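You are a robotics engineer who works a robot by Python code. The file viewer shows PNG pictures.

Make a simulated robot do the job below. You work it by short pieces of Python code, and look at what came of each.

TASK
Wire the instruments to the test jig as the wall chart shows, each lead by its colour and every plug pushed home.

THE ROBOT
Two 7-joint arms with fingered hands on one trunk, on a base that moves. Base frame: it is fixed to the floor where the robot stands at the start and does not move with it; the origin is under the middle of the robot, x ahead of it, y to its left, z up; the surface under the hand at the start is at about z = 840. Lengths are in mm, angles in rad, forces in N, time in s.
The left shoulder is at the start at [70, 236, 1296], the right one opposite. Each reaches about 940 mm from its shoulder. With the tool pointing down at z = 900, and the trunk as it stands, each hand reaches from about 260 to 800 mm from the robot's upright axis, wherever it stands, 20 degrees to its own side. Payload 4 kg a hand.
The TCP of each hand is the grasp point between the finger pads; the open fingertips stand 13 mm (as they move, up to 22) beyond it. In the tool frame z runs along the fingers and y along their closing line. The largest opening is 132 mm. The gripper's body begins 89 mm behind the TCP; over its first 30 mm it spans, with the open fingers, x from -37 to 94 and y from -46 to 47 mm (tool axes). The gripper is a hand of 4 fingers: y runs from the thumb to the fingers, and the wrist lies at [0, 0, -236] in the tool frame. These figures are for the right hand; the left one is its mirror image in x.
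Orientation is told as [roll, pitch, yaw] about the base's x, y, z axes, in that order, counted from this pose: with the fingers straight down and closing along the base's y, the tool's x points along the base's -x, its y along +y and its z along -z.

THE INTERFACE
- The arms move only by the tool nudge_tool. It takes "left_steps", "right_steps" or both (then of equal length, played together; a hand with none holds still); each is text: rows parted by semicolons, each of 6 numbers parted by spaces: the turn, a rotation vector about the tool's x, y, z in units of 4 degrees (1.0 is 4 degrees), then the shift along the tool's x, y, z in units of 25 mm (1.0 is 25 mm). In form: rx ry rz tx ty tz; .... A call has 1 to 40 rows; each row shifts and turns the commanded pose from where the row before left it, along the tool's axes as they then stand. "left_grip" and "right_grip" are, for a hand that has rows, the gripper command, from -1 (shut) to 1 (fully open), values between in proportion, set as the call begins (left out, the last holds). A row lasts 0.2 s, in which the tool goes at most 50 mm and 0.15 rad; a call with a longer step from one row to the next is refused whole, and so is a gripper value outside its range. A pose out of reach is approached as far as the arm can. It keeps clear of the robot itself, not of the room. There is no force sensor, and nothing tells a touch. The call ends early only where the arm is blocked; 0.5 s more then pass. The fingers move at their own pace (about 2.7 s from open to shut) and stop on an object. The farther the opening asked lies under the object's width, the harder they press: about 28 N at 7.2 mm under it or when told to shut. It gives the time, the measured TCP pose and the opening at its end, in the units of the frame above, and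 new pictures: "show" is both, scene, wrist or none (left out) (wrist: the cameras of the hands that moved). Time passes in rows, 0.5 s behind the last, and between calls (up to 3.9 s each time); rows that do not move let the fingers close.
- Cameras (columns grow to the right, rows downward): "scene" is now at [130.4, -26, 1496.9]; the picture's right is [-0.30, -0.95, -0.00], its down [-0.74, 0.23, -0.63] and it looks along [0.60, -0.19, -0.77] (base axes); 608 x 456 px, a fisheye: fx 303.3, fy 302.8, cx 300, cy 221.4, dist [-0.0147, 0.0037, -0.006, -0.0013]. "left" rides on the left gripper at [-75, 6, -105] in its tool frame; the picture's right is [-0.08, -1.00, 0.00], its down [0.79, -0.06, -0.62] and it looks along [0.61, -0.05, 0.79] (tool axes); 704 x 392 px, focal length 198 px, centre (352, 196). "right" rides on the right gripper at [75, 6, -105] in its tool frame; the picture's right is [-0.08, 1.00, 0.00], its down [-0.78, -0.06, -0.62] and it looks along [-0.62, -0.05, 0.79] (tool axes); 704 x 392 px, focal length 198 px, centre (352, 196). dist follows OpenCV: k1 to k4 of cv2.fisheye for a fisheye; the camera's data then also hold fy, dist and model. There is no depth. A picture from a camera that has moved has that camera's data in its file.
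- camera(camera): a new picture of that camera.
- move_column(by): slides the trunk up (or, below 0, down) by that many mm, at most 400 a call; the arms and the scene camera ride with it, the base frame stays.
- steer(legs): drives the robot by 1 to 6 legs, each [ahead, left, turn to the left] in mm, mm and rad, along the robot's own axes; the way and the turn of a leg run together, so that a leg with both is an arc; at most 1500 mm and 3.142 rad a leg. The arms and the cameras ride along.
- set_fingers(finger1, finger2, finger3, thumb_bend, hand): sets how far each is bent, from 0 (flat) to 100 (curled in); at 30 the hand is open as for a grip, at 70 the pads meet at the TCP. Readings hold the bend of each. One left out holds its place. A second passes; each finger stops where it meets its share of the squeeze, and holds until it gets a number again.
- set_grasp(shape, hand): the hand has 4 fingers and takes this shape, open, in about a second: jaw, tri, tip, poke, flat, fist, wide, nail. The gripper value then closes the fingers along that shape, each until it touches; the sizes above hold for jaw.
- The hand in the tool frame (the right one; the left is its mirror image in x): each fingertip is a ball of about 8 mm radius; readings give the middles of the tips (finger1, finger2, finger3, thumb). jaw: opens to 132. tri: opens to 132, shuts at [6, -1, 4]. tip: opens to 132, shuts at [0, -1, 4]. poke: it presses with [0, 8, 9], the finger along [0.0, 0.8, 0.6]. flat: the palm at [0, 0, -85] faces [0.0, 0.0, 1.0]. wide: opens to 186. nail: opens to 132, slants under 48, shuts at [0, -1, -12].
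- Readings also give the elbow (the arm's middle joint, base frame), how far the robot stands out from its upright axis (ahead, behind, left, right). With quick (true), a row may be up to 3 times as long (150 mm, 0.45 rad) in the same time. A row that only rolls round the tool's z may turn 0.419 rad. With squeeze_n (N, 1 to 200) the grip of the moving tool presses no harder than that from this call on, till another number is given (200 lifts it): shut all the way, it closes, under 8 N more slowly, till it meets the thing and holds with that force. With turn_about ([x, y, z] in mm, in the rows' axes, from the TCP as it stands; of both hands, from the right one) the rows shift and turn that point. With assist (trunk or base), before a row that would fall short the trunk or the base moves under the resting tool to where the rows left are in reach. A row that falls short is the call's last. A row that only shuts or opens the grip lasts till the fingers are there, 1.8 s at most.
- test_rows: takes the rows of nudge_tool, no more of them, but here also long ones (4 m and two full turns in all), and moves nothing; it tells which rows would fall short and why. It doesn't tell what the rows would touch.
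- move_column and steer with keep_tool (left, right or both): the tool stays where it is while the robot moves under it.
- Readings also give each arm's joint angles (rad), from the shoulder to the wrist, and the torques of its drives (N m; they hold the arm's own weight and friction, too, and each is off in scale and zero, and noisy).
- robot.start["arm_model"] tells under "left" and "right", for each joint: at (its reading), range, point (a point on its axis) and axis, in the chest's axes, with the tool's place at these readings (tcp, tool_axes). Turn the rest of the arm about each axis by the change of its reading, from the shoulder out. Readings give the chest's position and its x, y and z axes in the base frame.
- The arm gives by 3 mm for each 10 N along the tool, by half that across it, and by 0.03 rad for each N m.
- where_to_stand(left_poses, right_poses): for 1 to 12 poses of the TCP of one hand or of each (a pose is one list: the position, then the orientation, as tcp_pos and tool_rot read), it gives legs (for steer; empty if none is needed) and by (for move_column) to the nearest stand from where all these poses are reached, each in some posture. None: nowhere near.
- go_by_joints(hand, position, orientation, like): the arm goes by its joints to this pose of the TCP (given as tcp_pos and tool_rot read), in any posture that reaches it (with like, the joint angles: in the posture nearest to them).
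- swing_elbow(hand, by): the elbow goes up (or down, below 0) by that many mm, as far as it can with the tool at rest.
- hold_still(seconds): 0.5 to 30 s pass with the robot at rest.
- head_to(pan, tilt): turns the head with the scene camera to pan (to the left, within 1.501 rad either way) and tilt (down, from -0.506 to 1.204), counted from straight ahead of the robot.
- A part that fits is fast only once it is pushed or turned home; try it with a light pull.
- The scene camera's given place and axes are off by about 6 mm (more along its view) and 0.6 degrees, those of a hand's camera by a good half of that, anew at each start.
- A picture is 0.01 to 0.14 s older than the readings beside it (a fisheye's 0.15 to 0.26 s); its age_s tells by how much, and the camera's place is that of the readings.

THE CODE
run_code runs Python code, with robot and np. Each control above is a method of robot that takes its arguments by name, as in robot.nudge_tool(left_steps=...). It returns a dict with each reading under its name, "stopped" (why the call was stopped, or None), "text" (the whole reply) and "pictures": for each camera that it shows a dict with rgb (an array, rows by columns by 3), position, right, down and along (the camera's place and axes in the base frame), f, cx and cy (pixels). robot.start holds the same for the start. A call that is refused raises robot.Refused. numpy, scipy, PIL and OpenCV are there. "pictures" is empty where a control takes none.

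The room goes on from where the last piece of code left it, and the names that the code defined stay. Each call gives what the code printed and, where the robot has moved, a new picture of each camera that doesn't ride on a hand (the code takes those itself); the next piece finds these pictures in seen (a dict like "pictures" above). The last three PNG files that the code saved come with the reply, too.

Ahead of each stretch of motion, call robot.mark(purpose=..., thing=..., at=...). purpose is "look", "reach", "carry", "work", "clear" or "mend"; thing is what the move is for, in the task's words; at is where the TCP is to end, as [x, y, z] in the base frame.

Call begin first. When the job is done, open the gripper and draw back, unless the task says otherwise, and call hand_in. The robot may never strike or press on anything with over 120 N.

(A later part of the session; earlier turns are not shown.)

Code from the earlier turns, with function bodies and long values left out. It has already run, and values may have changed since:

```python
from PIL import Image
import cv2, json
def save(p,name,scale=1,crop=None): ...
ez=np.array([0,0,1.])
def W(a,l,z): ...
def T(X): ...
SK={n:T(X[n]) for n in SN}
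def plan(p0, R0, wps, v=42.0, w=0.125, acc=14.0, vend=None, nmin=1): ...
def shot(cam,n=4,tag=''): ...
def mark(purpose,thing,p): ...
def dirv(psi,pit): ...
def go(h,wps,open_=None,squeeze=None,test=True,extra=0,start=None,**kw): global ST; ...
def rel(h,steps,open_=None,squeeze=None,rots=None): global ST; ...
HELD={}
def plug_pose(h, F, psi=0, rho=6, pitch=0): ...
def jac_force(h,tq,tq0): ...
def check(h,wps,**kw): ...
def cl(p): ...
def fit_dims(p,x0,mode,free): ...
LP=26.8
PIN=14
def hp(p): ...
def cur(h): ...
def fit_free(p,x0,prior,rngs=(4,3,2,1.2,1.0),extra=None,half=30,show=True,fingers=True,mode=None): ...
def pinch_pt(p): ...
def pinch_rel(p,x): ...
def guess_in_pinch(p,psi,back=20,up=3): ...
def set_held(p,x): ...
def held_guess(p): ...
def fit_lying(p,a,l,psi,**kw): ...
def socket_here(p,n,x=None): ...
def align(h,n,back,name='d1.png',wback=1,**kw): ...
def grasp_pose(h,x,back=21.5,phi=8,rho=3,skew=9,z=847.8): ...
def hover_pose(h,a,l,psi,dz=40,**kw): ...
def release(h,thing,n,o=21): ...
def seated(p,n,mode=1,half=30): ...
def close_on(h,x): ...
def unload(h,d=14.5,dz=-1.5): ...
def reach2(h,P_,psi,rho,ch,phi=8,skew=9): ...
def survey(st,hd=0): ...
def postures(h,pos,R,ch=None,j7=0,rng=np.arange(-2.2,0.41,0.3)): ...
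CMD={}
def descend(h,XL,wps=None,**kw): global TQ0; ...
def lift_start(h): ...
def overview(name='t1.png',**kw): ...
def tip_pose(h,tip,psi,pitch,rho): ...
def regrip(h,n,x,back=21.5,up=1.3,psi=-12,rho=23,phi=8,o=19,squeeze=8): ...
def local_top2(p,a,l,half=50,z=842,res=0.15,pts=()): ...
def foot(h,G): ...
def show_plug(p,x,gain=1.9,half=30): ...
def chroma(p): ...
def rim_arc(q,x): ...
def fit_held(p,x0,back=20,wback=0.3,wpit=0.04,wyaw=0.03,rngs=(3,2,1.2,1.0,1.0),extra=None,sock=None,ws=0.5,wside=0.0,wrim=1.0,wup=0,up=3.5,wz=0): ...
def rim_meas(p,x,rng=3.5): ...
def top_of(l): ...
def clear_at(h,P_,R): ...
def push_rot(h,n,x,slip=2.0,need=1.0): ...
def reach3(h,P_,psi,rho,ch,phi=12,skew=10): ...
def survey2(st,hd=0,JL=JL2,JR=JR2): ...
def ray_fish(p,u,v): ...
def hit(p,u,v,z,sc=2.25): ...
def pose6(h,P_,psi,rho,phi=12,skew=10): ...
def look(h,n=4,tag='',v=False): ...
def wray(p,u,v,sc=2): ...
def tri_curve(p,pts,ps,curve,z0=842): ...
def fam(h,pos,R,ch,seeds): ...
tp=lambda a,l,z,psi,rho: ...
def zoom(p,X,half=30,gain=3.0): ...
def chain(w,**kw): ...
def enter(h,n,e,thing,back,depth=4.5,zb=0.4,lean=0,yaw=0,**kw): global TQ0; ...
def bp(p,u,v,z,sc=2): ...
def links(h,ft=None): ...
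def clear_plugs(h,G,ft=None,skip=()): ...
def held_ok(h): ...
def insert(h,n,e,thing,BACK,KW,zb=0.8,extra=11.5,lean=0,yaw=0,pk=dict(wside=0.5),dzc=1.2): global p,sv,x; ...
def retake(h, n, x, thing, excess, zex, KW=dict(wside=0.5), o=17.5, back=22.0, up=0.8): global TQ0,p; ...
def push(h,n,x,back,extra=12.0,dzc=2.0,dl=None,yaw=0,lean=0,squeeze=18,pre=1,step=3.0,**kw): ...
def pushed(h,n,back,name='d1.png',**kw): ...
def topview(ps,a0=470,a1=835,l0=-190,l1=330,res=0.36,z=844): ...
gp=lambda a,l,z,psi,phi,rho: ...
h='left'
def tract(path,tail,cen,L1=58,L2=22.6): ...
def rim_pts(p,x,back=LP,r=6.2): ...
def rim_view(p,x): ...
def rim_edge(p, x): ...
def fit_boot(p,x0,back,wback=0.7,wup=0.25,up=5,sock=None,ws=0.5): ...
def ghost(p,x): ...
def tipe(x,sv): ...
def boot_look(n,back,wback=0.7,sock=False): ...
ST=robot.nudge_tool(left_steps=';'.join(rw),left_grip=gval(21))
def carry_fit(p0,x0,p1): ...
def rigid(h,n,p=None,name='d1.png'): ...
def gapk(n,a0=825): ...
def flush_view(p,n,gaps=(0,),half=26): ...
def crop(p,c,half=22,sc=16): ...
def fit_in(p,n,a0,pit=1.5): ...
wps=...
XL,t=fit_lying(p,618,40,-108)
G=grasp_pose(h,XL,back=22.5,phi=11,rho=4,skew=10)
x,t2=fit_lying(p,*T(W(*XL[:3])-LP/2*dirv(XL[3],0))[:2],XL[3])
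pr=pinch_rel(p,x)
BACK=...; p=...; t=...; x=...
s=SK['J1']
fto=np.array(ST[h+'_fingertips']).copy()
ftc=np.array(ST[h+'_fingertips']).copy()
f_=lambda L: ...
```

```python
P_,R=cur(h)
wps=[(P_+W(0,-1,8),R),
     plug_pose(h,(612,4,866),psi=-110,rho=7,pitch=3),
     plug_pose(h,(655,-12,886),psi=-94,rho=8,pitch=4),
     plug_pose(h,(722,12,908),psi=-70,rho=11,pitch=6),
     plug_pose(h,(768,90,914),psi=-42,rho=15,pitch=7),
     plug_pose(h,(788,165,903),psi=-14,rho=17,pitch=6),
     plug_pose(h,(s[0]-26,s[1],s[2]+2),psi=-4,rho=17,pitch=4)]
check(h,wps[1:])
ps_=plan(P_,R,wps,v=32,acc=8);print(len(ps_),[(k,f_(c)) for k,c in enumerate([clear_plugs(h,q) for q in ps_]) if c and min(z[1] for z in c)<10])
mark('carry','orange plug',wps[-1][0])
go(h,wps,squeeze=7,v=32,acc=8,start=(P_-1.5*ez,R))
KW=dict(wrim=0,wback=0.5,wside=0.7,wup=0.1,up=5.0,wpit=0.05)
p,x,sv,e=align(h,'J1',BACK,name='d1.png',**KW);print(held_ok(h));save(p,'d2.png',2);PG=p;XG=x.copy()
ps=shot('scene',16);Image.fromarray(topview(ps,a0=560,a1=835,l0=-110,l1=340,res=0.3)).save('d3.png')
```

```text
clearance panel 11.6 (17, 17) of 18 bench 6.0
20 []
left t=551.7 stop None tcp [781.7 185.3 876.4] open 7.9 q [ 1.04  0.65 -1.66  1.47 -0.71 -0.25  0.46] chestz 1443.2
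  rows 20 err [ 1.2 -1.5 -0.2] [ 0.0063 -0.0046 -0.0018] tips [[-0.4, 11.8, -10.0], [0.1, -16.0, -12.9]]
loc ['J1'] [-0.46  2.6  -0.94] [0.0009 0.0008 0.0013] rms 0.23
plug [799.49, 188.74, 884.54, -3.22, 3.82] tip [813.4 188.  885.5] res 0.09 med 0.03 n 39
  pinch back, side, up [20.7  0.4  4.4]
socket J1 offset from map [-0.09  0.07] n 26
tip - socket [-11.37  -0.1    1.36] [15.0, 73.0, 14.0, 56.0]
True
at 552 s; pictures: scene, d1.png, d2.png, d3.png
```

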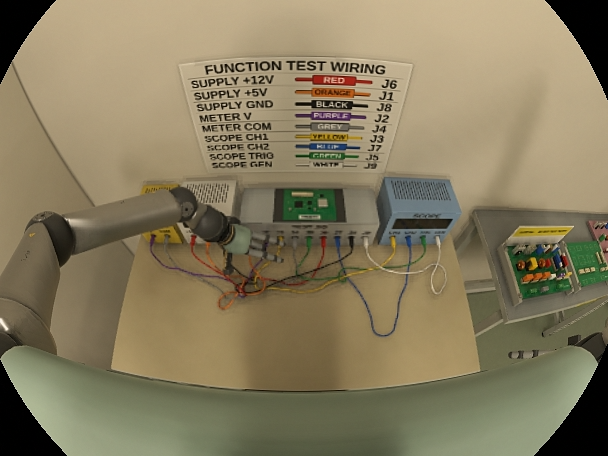

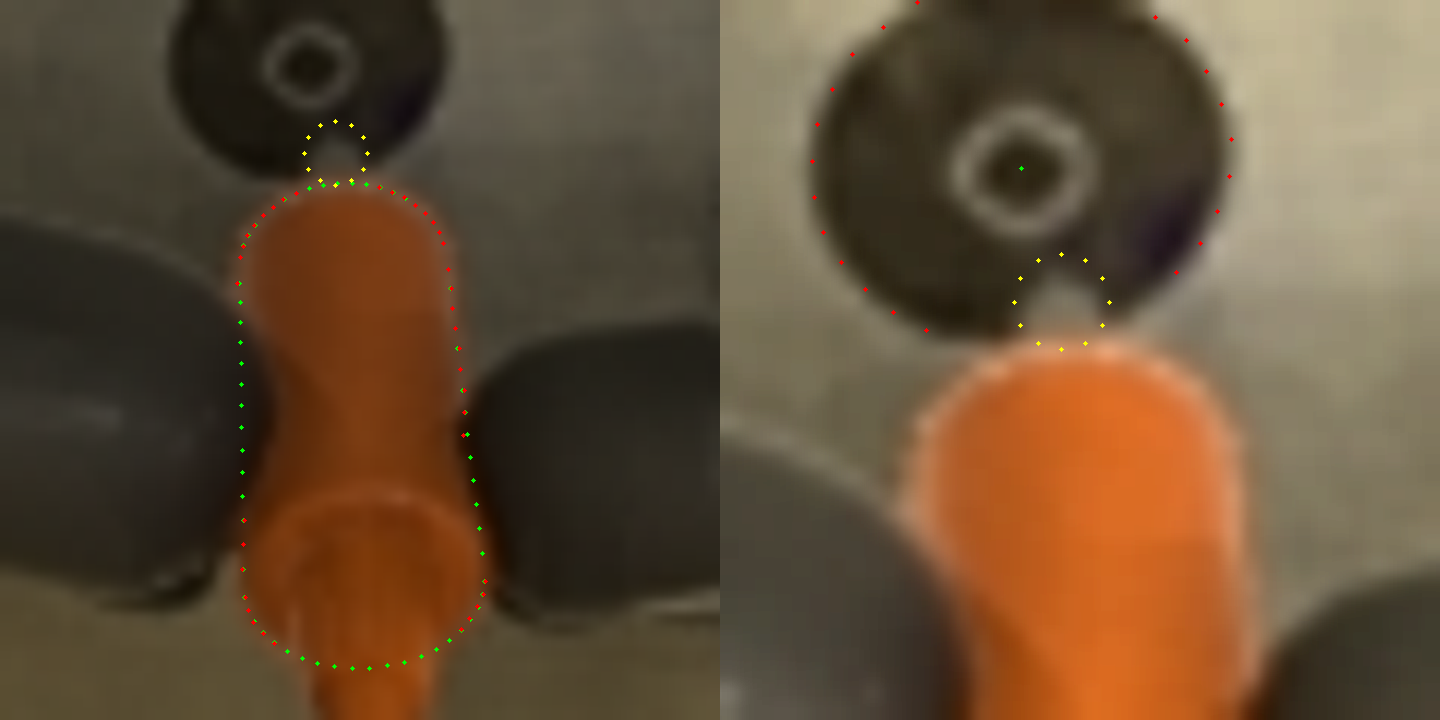

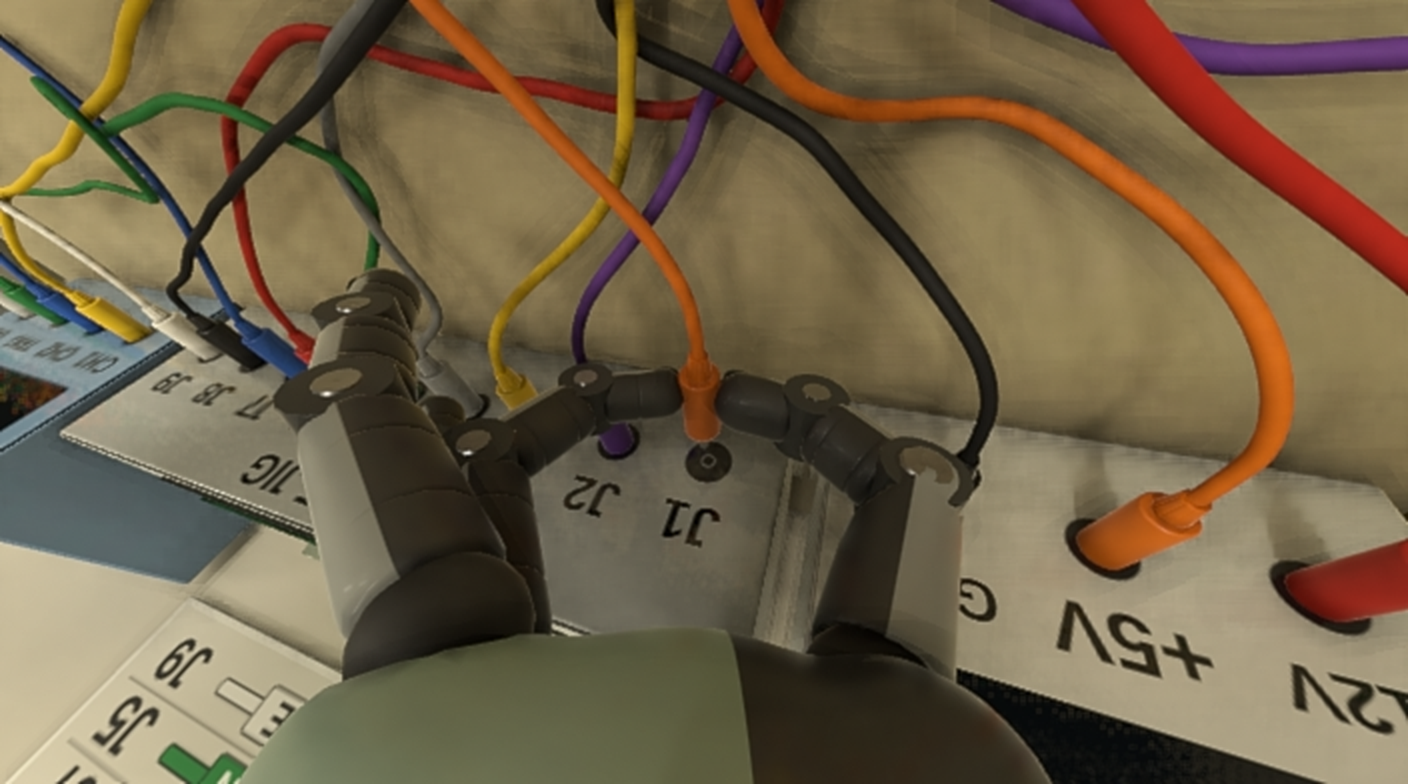

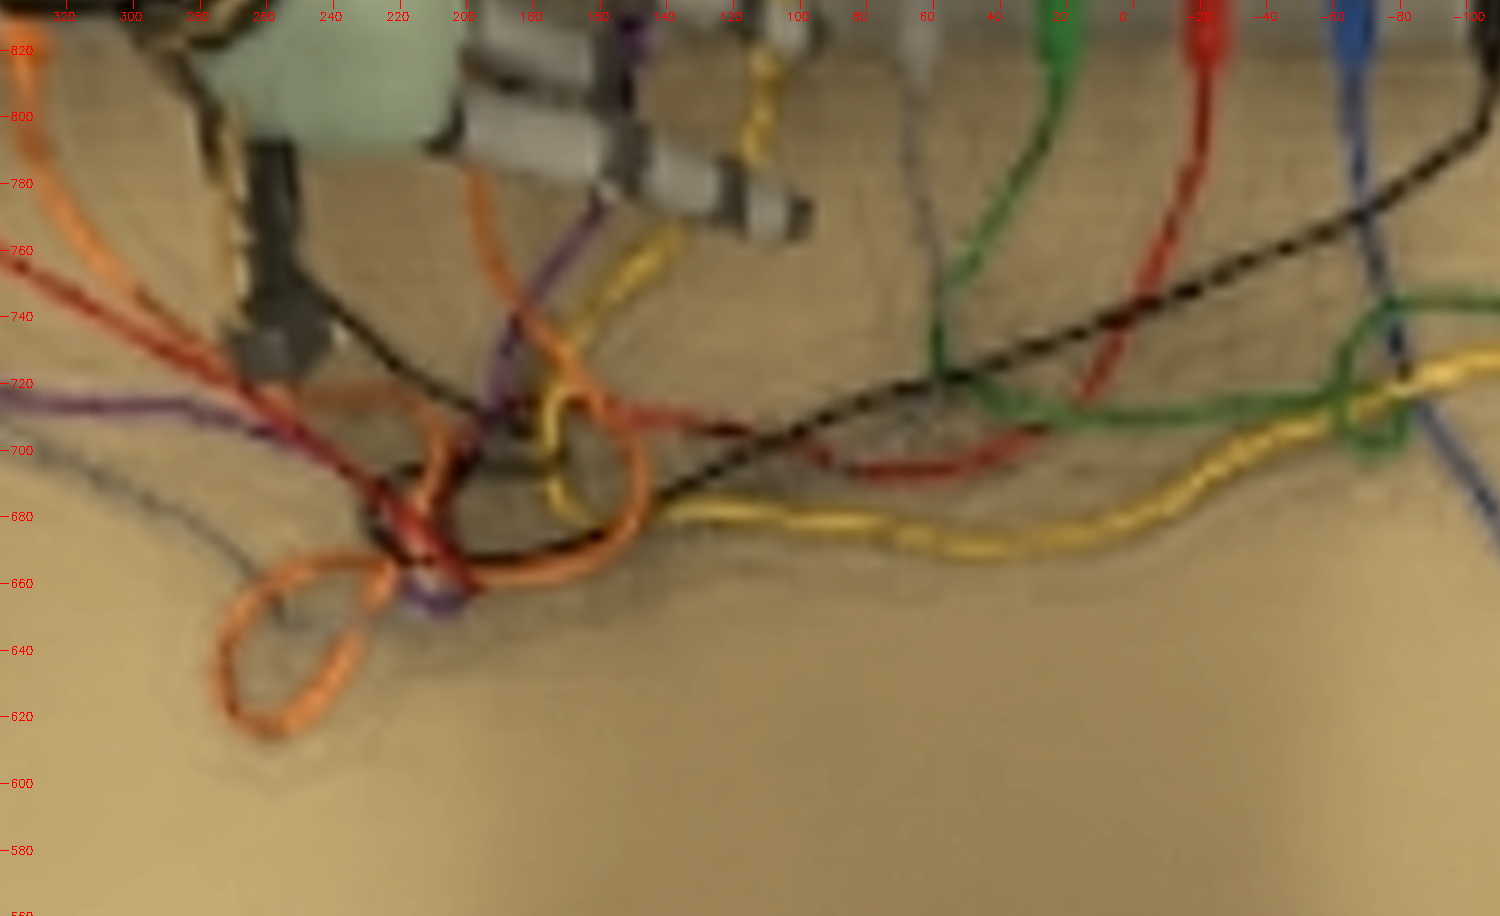

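```python
P_,R=cur(h);tip=T(R@(HELD[h][0]+PIN*HELD[h][1]));rv=np.array([0,-1.3,0]);e2=np.array(e)+np.cross(np.radians(rv),tip);print(e2)
mark('work','orange plug',P_+W(-e2[0]+14,-e2[1],-e2[2]))
da=-e2[0]-2.6
rel(h,[(da*0.5,-e2[1]*0.8,(-e2[2])*0.8),(da*0.5,-e2[1]*0.2,(-e2[2])*0.2)],rots=[rv,(0,0,0)])
p,x,sv,e=rigid(h,'J1');print(held_ok(h),clear_at(h,cur(h)[0]+W(-e[0]+14,0,0),cur(h)[1])[:3],clear_plugs(h,cur(h)))
```

```text
[-11.57126997  -0.09653358   2.12133742]
left t=552.8 stop None tcp [789.7 185.6 874.8] open 7.9 q [ 1.03  0.65 -1.66  1.44 -0.68 -0.25  0.44] chestz 1443.2
  asked [ 9.   0.1 -2.1] moved [10.  -1.3 -3.6] turned [-0.45 -1.18 -0.06] tips [[-0.4, 11.8, -10.0], [0.1, -16.0, -12.9]] tq [16.69, 2.95, 9.29, 3.3, 0.99, 0.06, -0.08]
loc ['J1'] [0.39 1.25 0.12] [ 0.0004 -0.0003  0.001 ] rms 0.08
socket J1 offset from map [-0.04 -0.23] n 24
[809.79 188.91 881.45  -3.19   5.03] tip - socket [-1.09  0.03 -1.13]
True [(np.float64(4.175417195712498), 10), (np.float64(5.42877153317238), 13), (np.float64(6.538977367962161), 14)] [('GND', np.float64(3.6), 3), ('J3', np.float64(9.7), 6), ('J2', np.float64(5.6), 1)]
at 553 s; pictures: scene, d1.png
```

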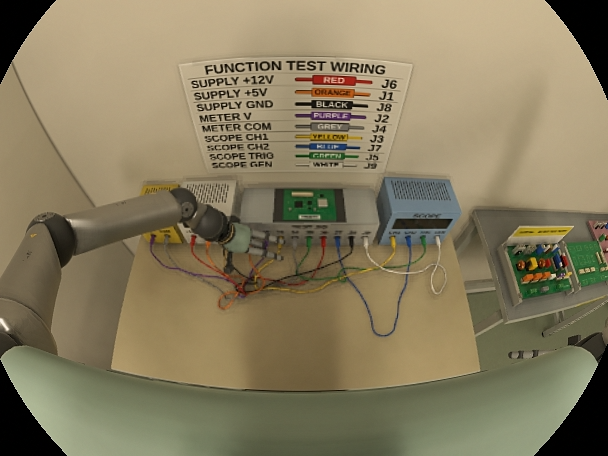

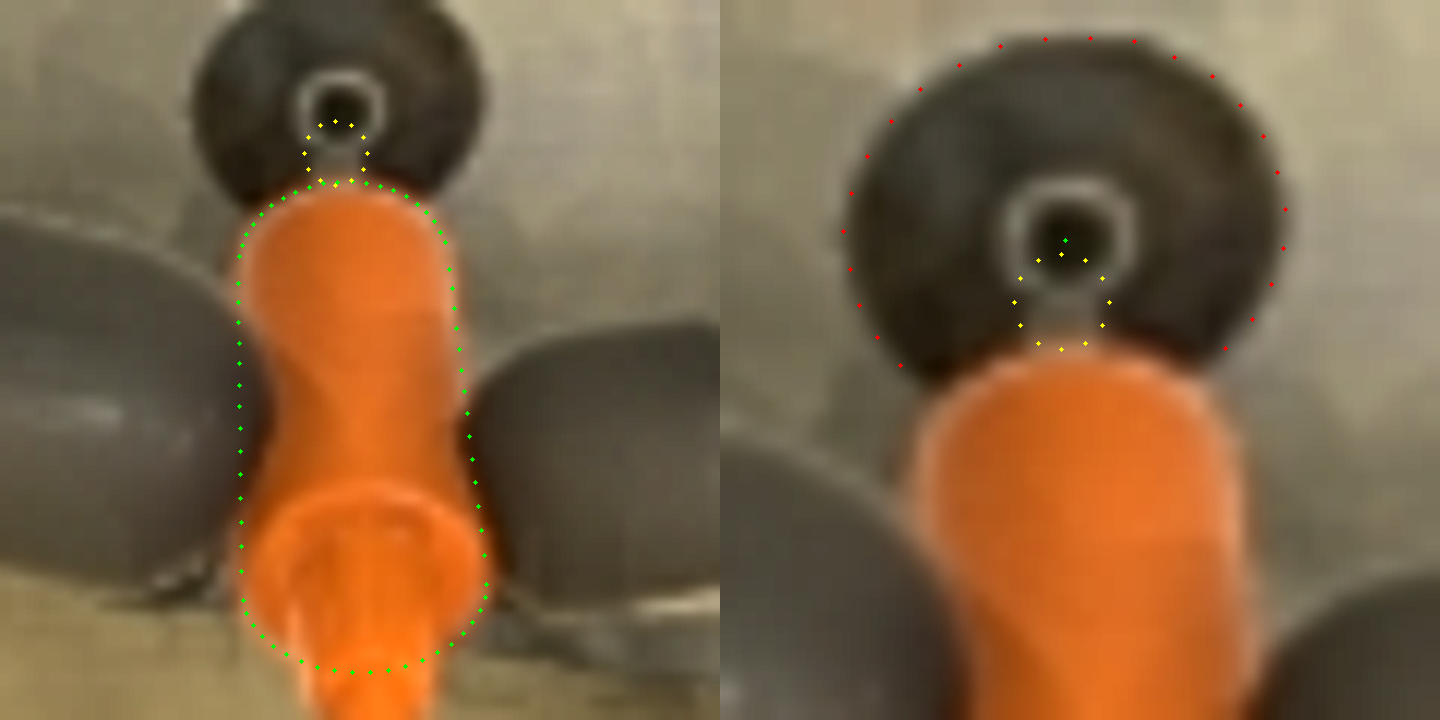

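```python
TQ0=ST[h+'_joint torques']
rel(h,[(0,0,1.6),(1.7,0,0.2),(1.9,0,0.3),(1.9,0,0.3)])
print(jac_force(h,ST[h+'_joint torques'],TQ0)[0])
KW.update(up=4.6,wpit=0.03)
p,x,sv,e=align(h,'J1',BACK,name='d1.png',**KW);print(held_ok(h))
```

```text
left t=553.9 stop None tcp [794.1 186.1 877.2] open 7.9 q [ 1.04  0.64 -1.65  1.43 -0.69 -0.24  0.44] chestz 1443.2
  asked [5.5 0.  2.4] moved [ 3.5 -1.   3.6] turned [0.05 0.02 0.11] tips [[-0.4, 11.8, -10.0], [0.1, -16.0, -12.9]] tq [17.22, 2.73, 9.84, 3.19, 0.95, -0.02, -0.04]
[ 0.6 -0.2  0.4]
loc ['J1'] [-0.18  1.03 -0.77] [0.0006 0.0006 0.0007] rms 0.14
plug [813.01, 189.27, 884.28, -2.52, 5.8] tip [826.9 188.7 885.7] res 0.10 med 0.03 n 39
  pinch back, side, up [20.6  0.4  4.6]
socket J1 offset from map [-0.01  0.03] n 21
tip - socket [2.12 0.52 1.63] [15.0, 73.0, 14.0, 56.0]
True
at 554 s; pictures: scene, d1.png
```

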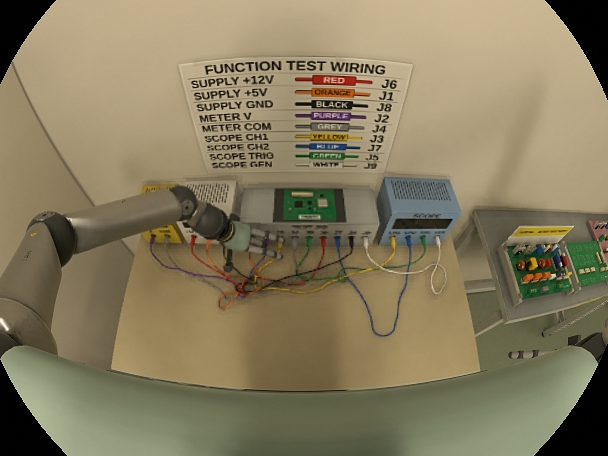

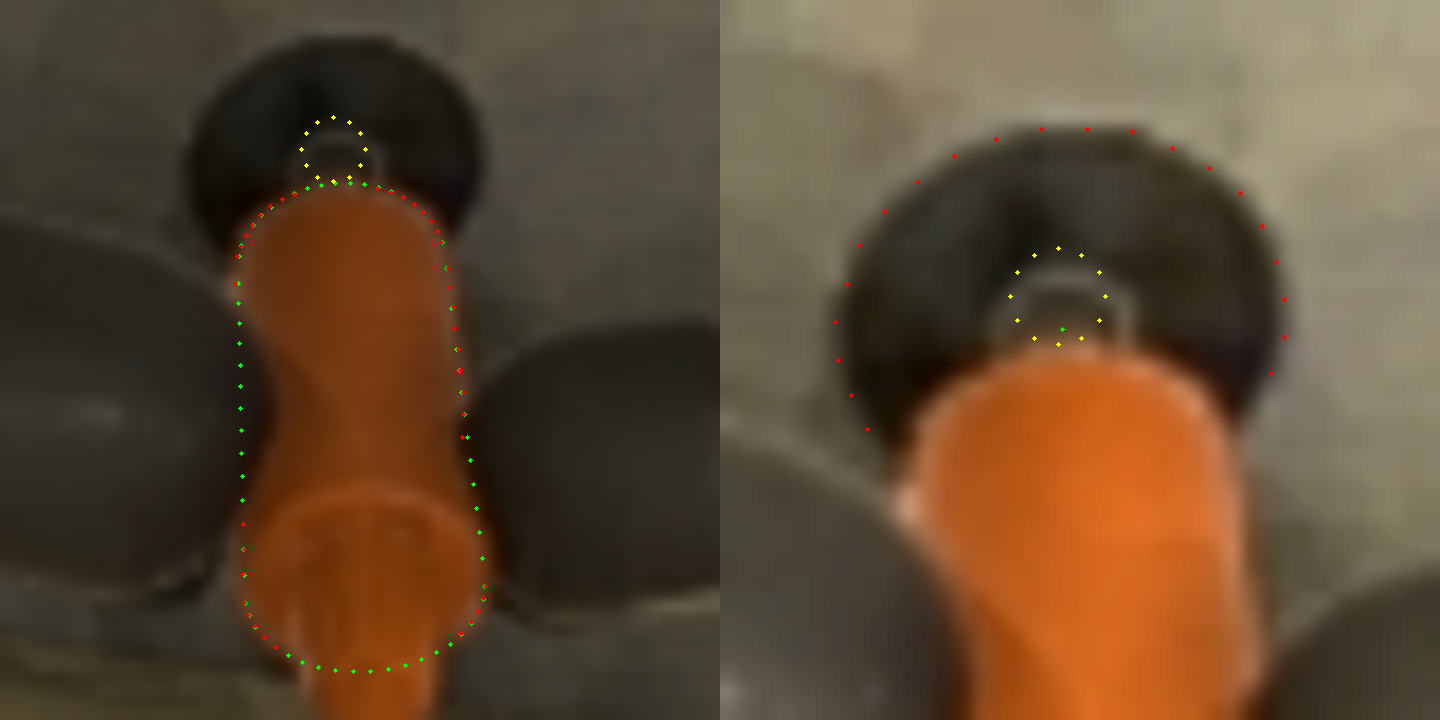

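```python
rel(h,[(1.5,-0.3,0.6),(2.3,-0.3,0.4),(2.5,0,0.2),(2.5,0,0.1)],squeeze=12)
print(jac_force(h,ST[h+'_joint torques'],TQ0)[0],held_ok(h))
p=look(h,v=True);x,t0=fit_in(p,'J1',819.5);Image.fromarray(t0).save('d1.png');print(clear_at(h,*cur(h))[:3],clear_plugs(h,cur(h)))
```

```text
left t=555.2 stop None tcp [800.1 185.  875.8] open 6.7 q [ 1.04  0.63 -1.65  1.4  -0.7  -0.22  0.43] chestz 1443.5
  asked [ 8.8 -0.6  1.3] moved [ 5.8 -2.7  0.4] turned [ 0.02  0.02 -0.22] tips [[-0.5, 10.5, -11.2], [-0.3, -14.3, -12.7]] tq [19.87, 2.56, 11.61, 1.28, 2.49, -0.66, -0.2]
[ 7.9 -1.5 -2.7] True
loc ['J1'] [ 0.25  2.37 -0.14] [ 0.0007 -0.0001  0.0013] rms 0.19
socket J1 offset from map [-0.01 -0.03] n 18
plug [818.57, 188.6, 883.93, -3.55, 2.29] tip [832.5 187.7 884.5] res 0.22 med 0.20 n 32
  pinch back, side, up [20.4  0.2  4.5]
GAP 6.2
[(np.float64(7.9532302664381405), 2), (np.float64(9.805459300816437), 10), (np.float64(11.82776841736279), 13)] [('GND', np.float64(5.5), 3), ('J3', np.float64(2.2), 6), ('J2', np.float64(6.5), 1)]
at 555 s; pictures: scene, d1.png
```

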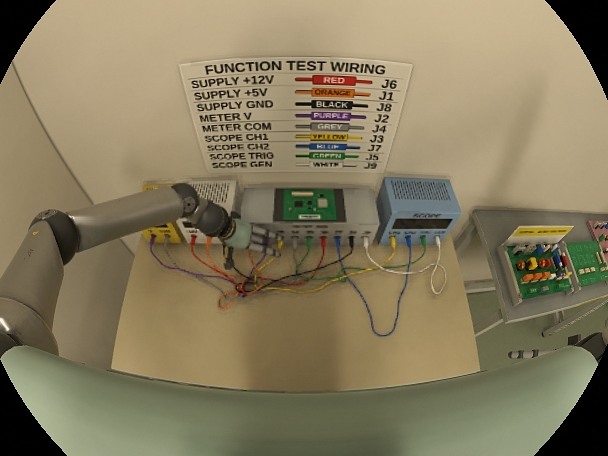

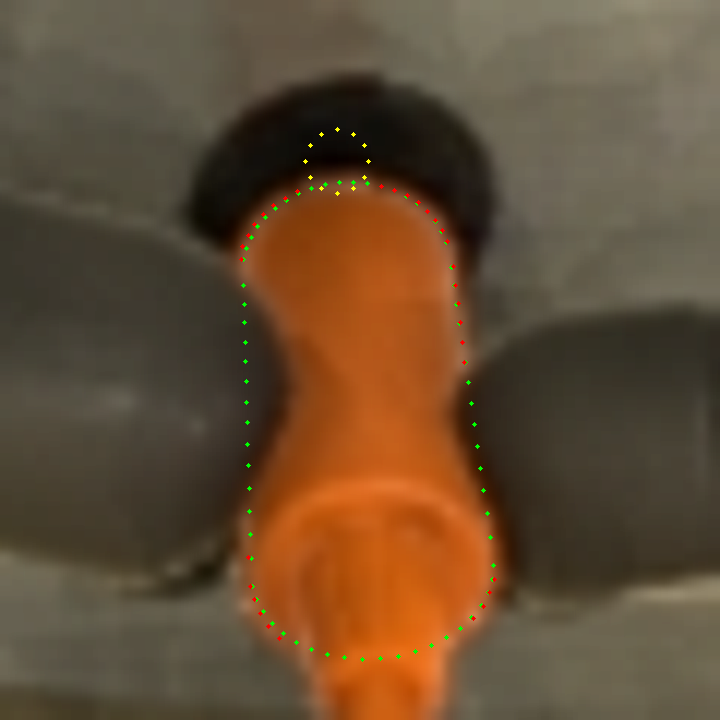

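```python
rel(h,[(1,-0.4,0.3)]+[(3.0,-0.1,0.2)]*4,squeeze=18)
print(jac_force(h,ST[h+'_joint torques'],TQ0)[0],held_ok(h))
p=look(h,v=True);x,t0=fit_in(p,'J1',824);Image.fromarray(np.hstack([t0,cv2.resize(flush_view(p,'J1'),(720,720))])).save('d1.png');print(clear_at(h,*cur(h))[:3],clear_plugs(h,cur(h)),ST[h+'_bend'])
```

```text
left t=556.5 stop None tcp [804.4 184.4 878. ] open 6.2 q [ 1.05  0.61 -1.65  1.36 -0.71 -0.2   0.42] chestz 1443.0
  asked [13.  -0.8  1.1] moved [ 3.5 -1.9 -1.1] turned [-0.06  0.49 -0.4 ] tips [[-0.5, 10.5, -11.2], [0.3, -14.2, -13.5]] tq [28.5, 3.57, 17.17, -2.39, 5.96, -2.47, -0.14]
[22.3 -1.7 -1.9] True
loc ['J1'] [0.56 1.32 0.2 ] [ 0.0004 -0.0004  0.001 ] rms 0.15
socket J1 offset from map [ 0.02 -0.06] n 16
plug [820.42, 188.47, 883.98, -3.65, 2.4] tip [834.4 187.6 884.6] res 0.21 med 0.16 n 30
  pinch back, side, up [18.2  0.1  3.9]
GAP 4.4
socket J1 offset from map [ 0.02 -0.06] n 16
[(np.float64(4.098705114313589), 2), (np.float64(4.594365063264036), 10), (np.float64(7.079450642342067), 13)] [('GND', np.float64(5.8), 3), ('J3', np.float64(1.3), 6), ('J2', np.float64(4.3), 1)] [26.0, 74.0, 26.0, 90.0]
at 557 s; pictures: scene, d1.png
```

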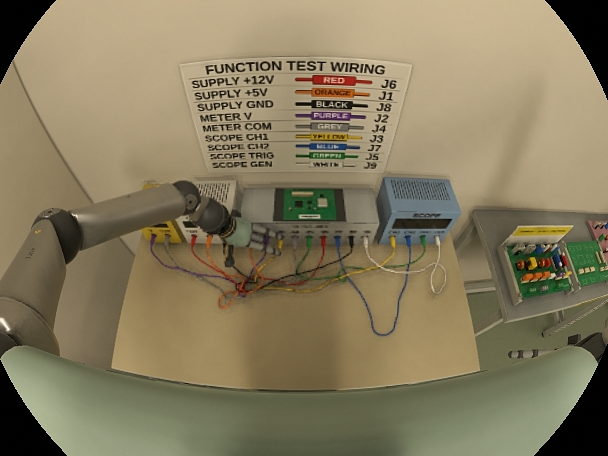

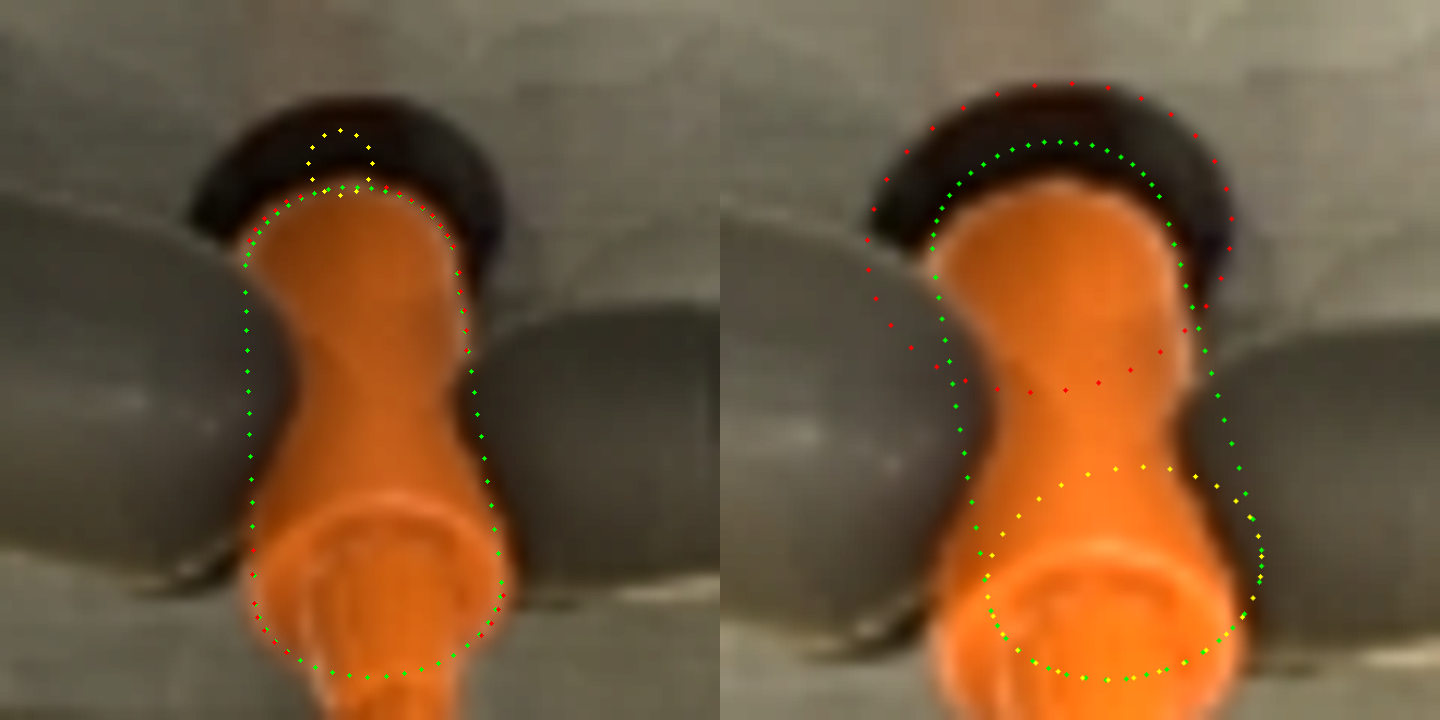

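```python
mark('mend','orange plug',cur(h)[0]+W(-4,-1,-1))
rel(h,[(-6.5,0,0),(-6.0,0,0)])
print(jac_force(h,ST[h+'_joint torques'],TQ0)[0])
rel(h,[(0,0,0),(-2.2,-0.4,-0.7),(-2.2,-0.4,-0.7)],open_=14.5)
p=look(h,v=True);x,t=fit_in(p,'J1',820.4);Image.fromarray(t).save('d1.png');save(p,'d2.png',2)
print(clear_plugs(h,cur(h)),jac_force(h,ST[h+'_joint torques'],TQ0)[0])
```

```text
left t=557.2 stop None tcp [803.5 184.4 876.4] open 5.7 q [ 1.04  0.62 -1.64  1.39 -0.7  -0.22  0.43] chestz 1442.9
  asked [-12.5  -0.    0. ] moved [-1.9 -2.5  1. ] turned [-0.09 -0.43  0.42] tips [[-0.5, 10.5, -11.2], [0.3, -14.2, -13.5]] tq [20.19, 2.44, 12.47, 2.29, 2.54, -0.48, -0.09]
[ 6.1 -1.5  0.5]
left t=558.6 stop None tcp [799.1 183.1 876.3] open 14.7 q [ 1.04  0.63 -1.64  1.41 -0.7  -0.23  0.43] chestz 1442.9
  asked [-4.4 -0.8 -1.4] moved [-2.7 -0.6  0.4] turned [-0.12 -0.08 -0.01] tips [[0.3, 15.0, -10.8], [-0.1, -16.9, -12.2]] tq [16.75, 1.91, 9.28, 2.98, 0.94, 0.16, -0.07]
loc ['J1'] [0.48 1.94 0.09] [ 0.0006 -0.0003  0.0012] rms 0.18
socket J1 offset from map [-0.04 -0.06] n 18
plug [821.37, 187.94, 884.12, 1.78, 1.79] tip [835.4 188.4 884.6] res 0.20 med 0.17 n 47
  pinch back, side, up [23.2  0.1  4.6]
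GAP 3.4
[('GND', np.float64(4.4), 3), ('J2', np.float64(4.9), 1)] [ 1.6 -1.5 -2.1]
at 559 s; pictures: scene, d1.png, d2.png
```

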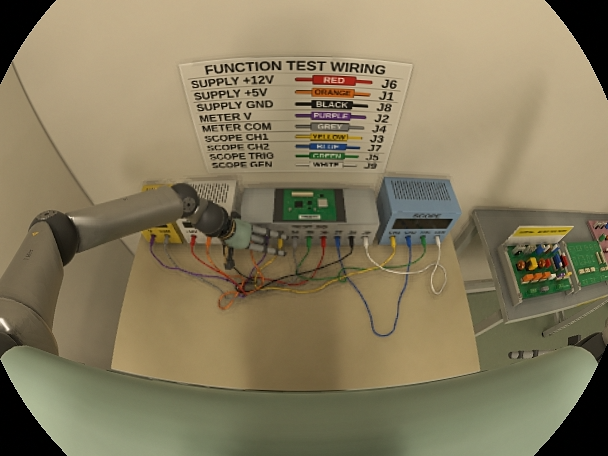

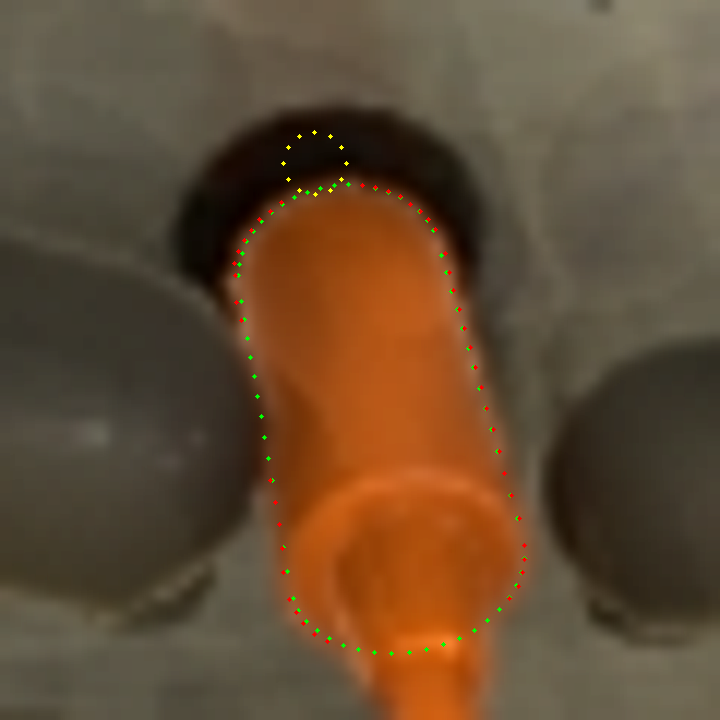

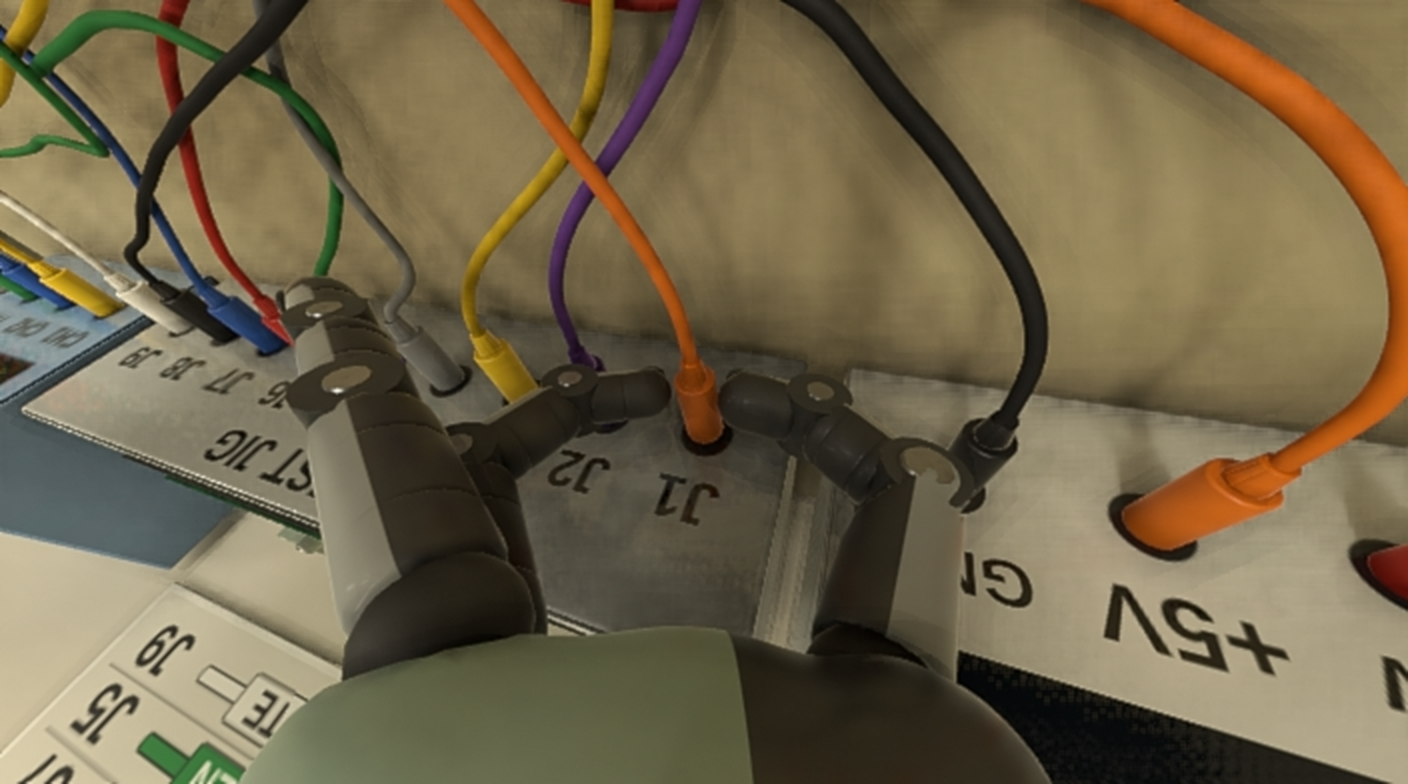

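```python
rel(h,[(0.5,-0.5,-2.2)])
rel(h,[(0,0,0)]*2,open_=0,squeeze=14);print(jac_force(h,ST[h+'_joint torques'],TQ0)[0]);TQ1=TQ0;TQ0=ST[h+'_joint torques']
p=look(h,v=True);x,t=fit_in(p,'J1',821.3);set_held(p,x);pr=pinch_rel(p,x);print(held_ok(h),clear_plugs(h,cur(h)),ST[h+'_bend'],ST[h+'_fingertips'])
Image.fromarray(t).save('d1.png');save(p,'d2.png',2)
```

```text
left t=559.2 stop None tcp [799.9 182.6 875. ] open 14.6 q [ 1.04  0.62 -1.64  1.4  -0.7  -0.23  0.43] chestz 1442.9
  asked [ 0.5 -0.5 -2.2] moved [-1.2 -2.1 -3.2] turned [ 0.17  0.01 -0.14] tips [[0.3, 15.0, -10.8], [-0.1, -16.9, -12.2]] tq [16.92, 2.23, 9.54, 3.56, 1.08, 0.16, -0.1]
left t=560.7 stop None tcp [800.1 182.6 875. ] open 8.7 q [ 1.04  0.62 -1.64  1.4  -0.7  -0.23  0.43] chestz 1442.9
  asked [0. 0. 0.] moved [0.2 0.  0. ] turned [-0.03  0.01  0.05] tips [[0.1, 11.4, -12.2], [-0.4, -13.8, -12.8]] tq [17.21, 2.08, 9.7, 3.94, 1.02, 0.29, -0.12]
[-0.4 -0.9  1.3]
loc ['J1'] [1.08 1.22 0.97] [ 0.0003 -0.001   0.001 ] rms 0.18
socket J1 offset from map [-0.08 -0.13] n 19
plug [821.89, 187.84, 884.02, 1.65, 1.72] tip [835.9 188.2 884.4] res 0.17 med 0.14 n 30
  pinch back, side, up [23.7 -0.2  3.4]
GAP 2.9
True [('J4', np.float64(24.9), 6), ('GND', np.float64(6.4), 3), ('J3', np.float64(8.3), 6), ('J2', np.float64(4.6), 1)] [15.0, 73.0, 16.0, 90.0] [[-23.2, 88.9, -1.0], [0.1, 11.4, -12.2], [23.1, 88.4, -1.0], [-0.4, -13.8, -12.8]]
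at 561 s; pictures: scene, d1.png, d2.png
```

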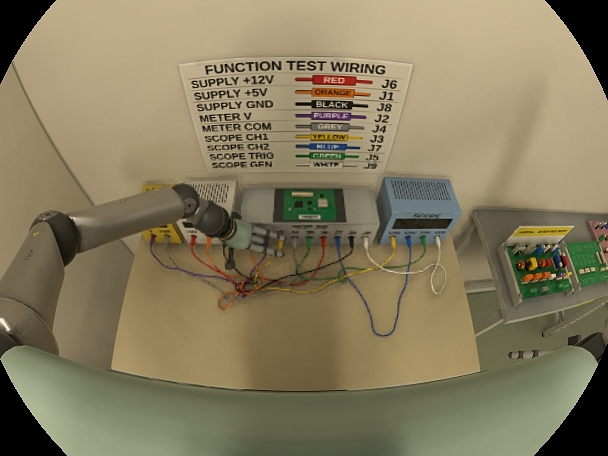

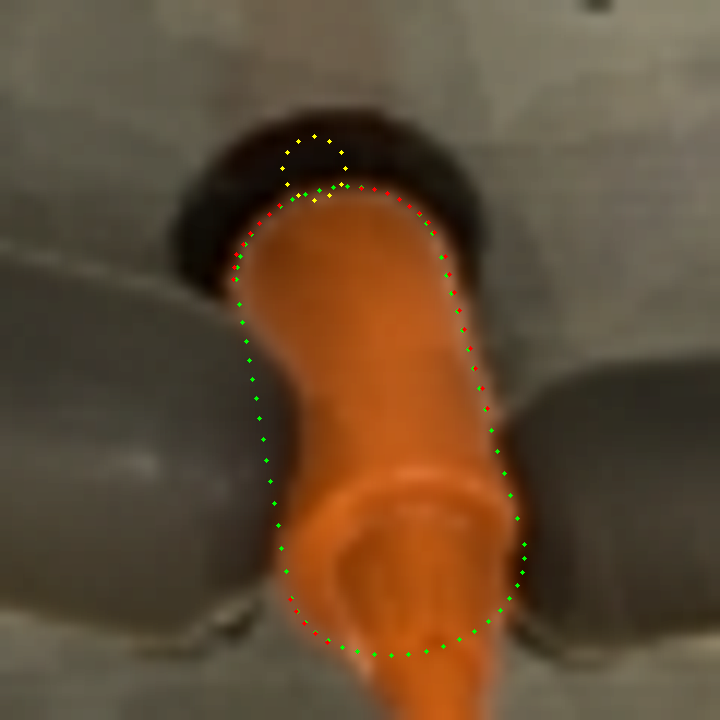

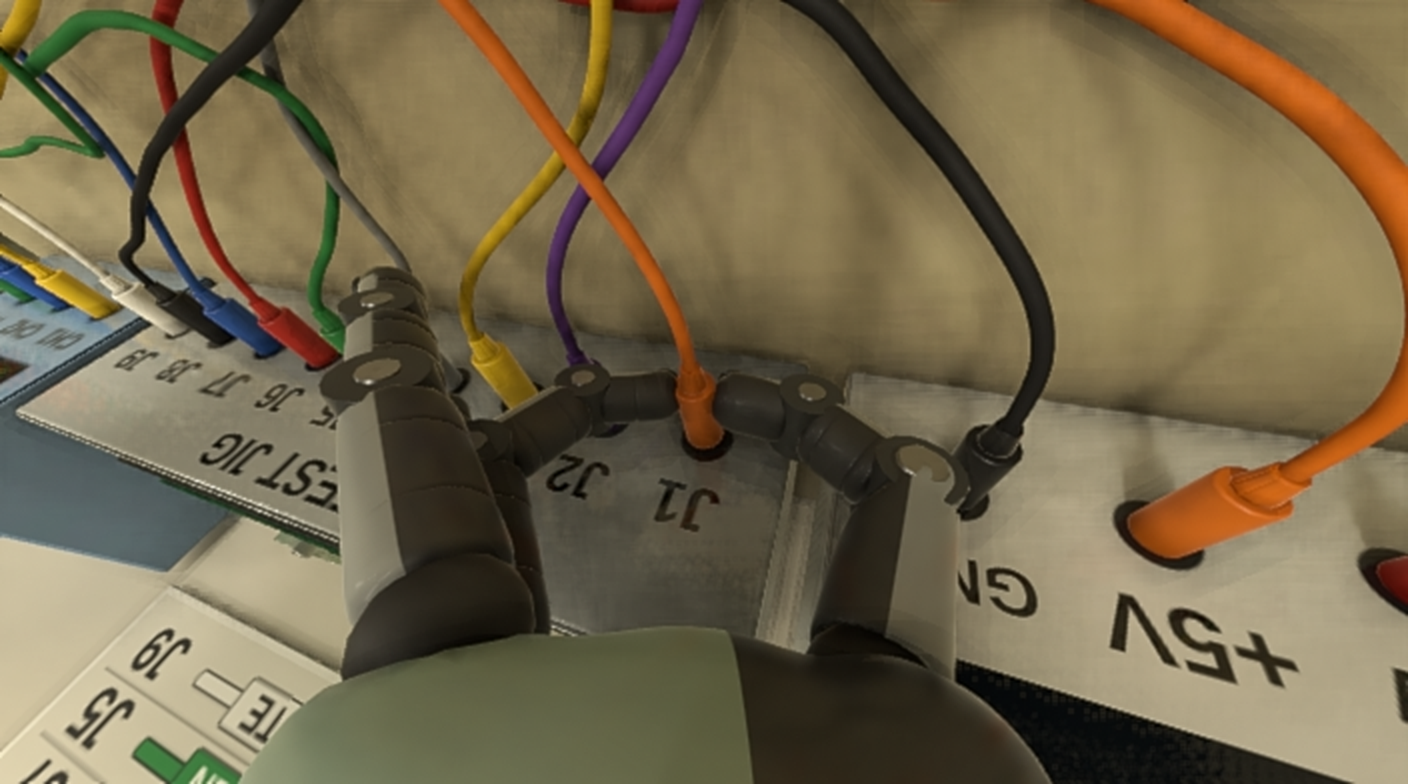

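```python
mark('work','orange plug',cur(h)[0]+W(4,0,0))
rel(h,[(0,0,0),(1,0,0.6)]+[(2.9,-0.1,0.3)]*5,squeeze=18)
print(jac_force(h,ST[h+'_joint torques'],TQ0)[0],held_ok(h))
p=look(h,v=True);x,t0=fit_in(p,'J1',824);Image.fromarray(np.hstack([t0,cv2.resize(flush_view(p,'J1'),(720,720))])).save('d1.png');print(clear_at(h,*cur(h))[:3],clear_plugs(h,cur(h)),ST[h+'_bend'])
```

```text
left t=562.3 stop None tcp [806.1 183.5 874.5] open 8.1 q [ 1.04  0.6  -1.64  1.36 -0.71 -0.21  0.42] chestz 1443.6
  asked [15.5 -0.5  2.1] moved [ 4.8 -0.9 -0.1] turned [ 0.03  0.45 -0.33] tips [[0.1, 11.4, -12.2], [-0.4, -13.8, -12.8]] tq [26.12, 1.64, 15.71, 0.11, 4.98, -1.43, -0.09]
[17.1 -2.6 -2. ] True
loc none
socket J1 offset from map [-1.27  0.1 ] n 17
plug [825.32, 186.76, 884.37, 1.24, 2.0] tip [839.3 187.1 884.9] res 0.18 med 0.16 n 30
  pinch back, side, up [22.2 -0.3  3. ]
GAP -0.5
socket J1 offset from map [-1.27  0.1 ] n 17
[(np.float64(3.51294719855548), 2), (np.float64(3.887199885895143), 10), (np.float64(6.760404642574713), 13)] [('GND', np.float64(7.0), 3), ('J3', np.float64(-1.1), 6), ('J2', np.float64(2.4), 1)] [22.0, 74.0, 27.0, 90.0]
at 562 s; pictures: scene, d1.png
```

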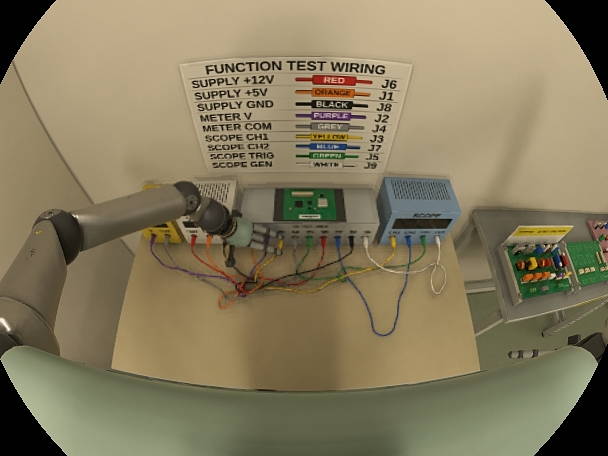

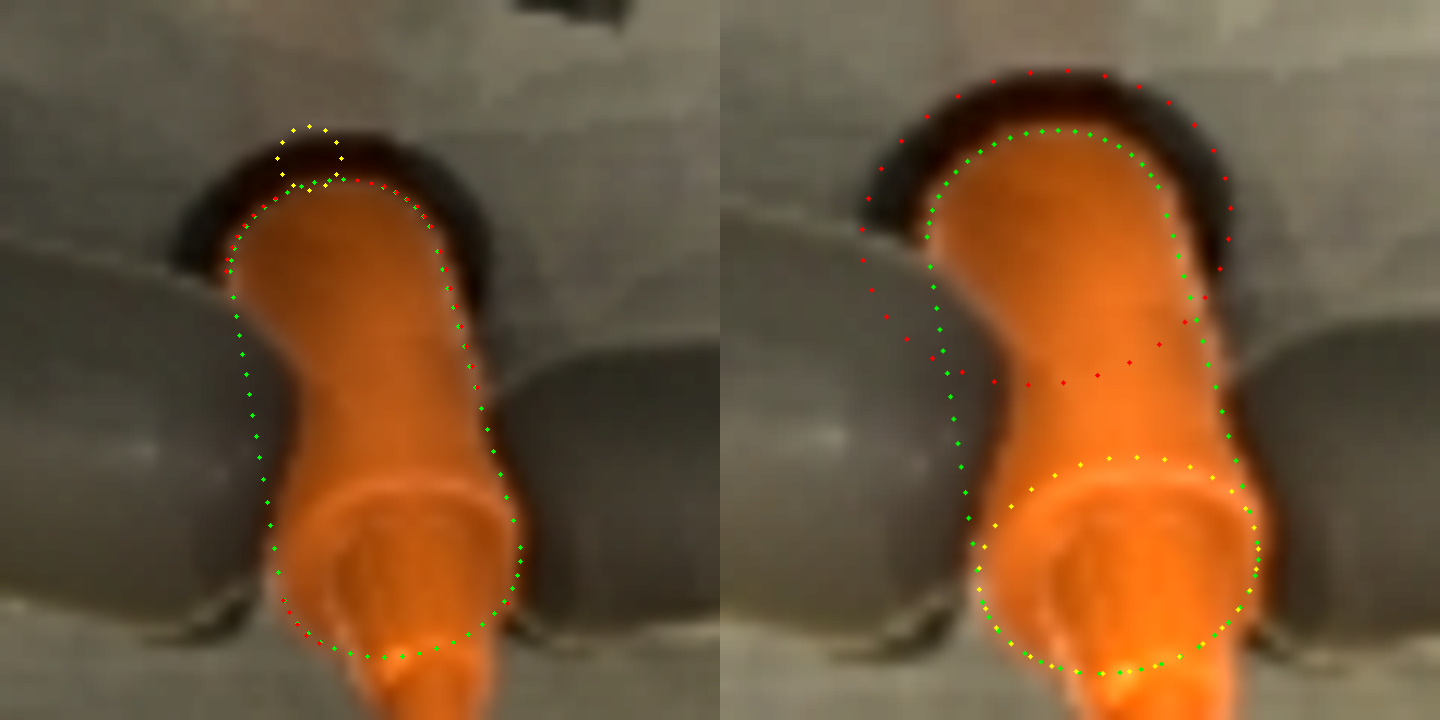

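```python
rel(h,[(2.2,0,0.4),(0,0,0),(-8.5,0.3,-0.7),(-8.5,0.3,-0.7)]);print(jac_force(h,ST[h+'_joint torques'],TQ0)[0],held_ok(h))
p=look(h,v=True);x,t0=fit_in(p,'J1',824.5);Image.fromarray(np.hstack([t0,cv2.resize(flush_view(p,'J1'),(720,720))])).save('d1.png')
```

```text
left t=563.6 stop None tcp [803.8 181.7 875.7] open 7.5 q [ 1.05  0.62 -1.66  1.4  -0.69 -0.23  0.44] chestz 1445.7
  asked [-14.8   0.6  -1. ] moved [-2.4 -0.1  1.7] turned [-0.07 -0.64  0.5 ] tips [[0.1, 11.4, -12.2], [-0.4, -13.8, -12.8]] tq [14.98, 0.37, 8.43, 6.0, -0.13, 1.5, -0.1]
[-5.3 -1.4  1.4] True
loc none
socket J1 offset from map [-1.19  0.05] n 17
plug [825.71, 186.78, 884.32, 2.11, 1.64] tip [839.7 187.3 884.7] res 0.19 med 0.16 n 31
  pinch back, side, up [25.1 -0.1  4.8]
GAP -0.9
socket J1 offset from map [-1.19  0.05] n 17
at 564 s; pictures: scene, d1.png
```

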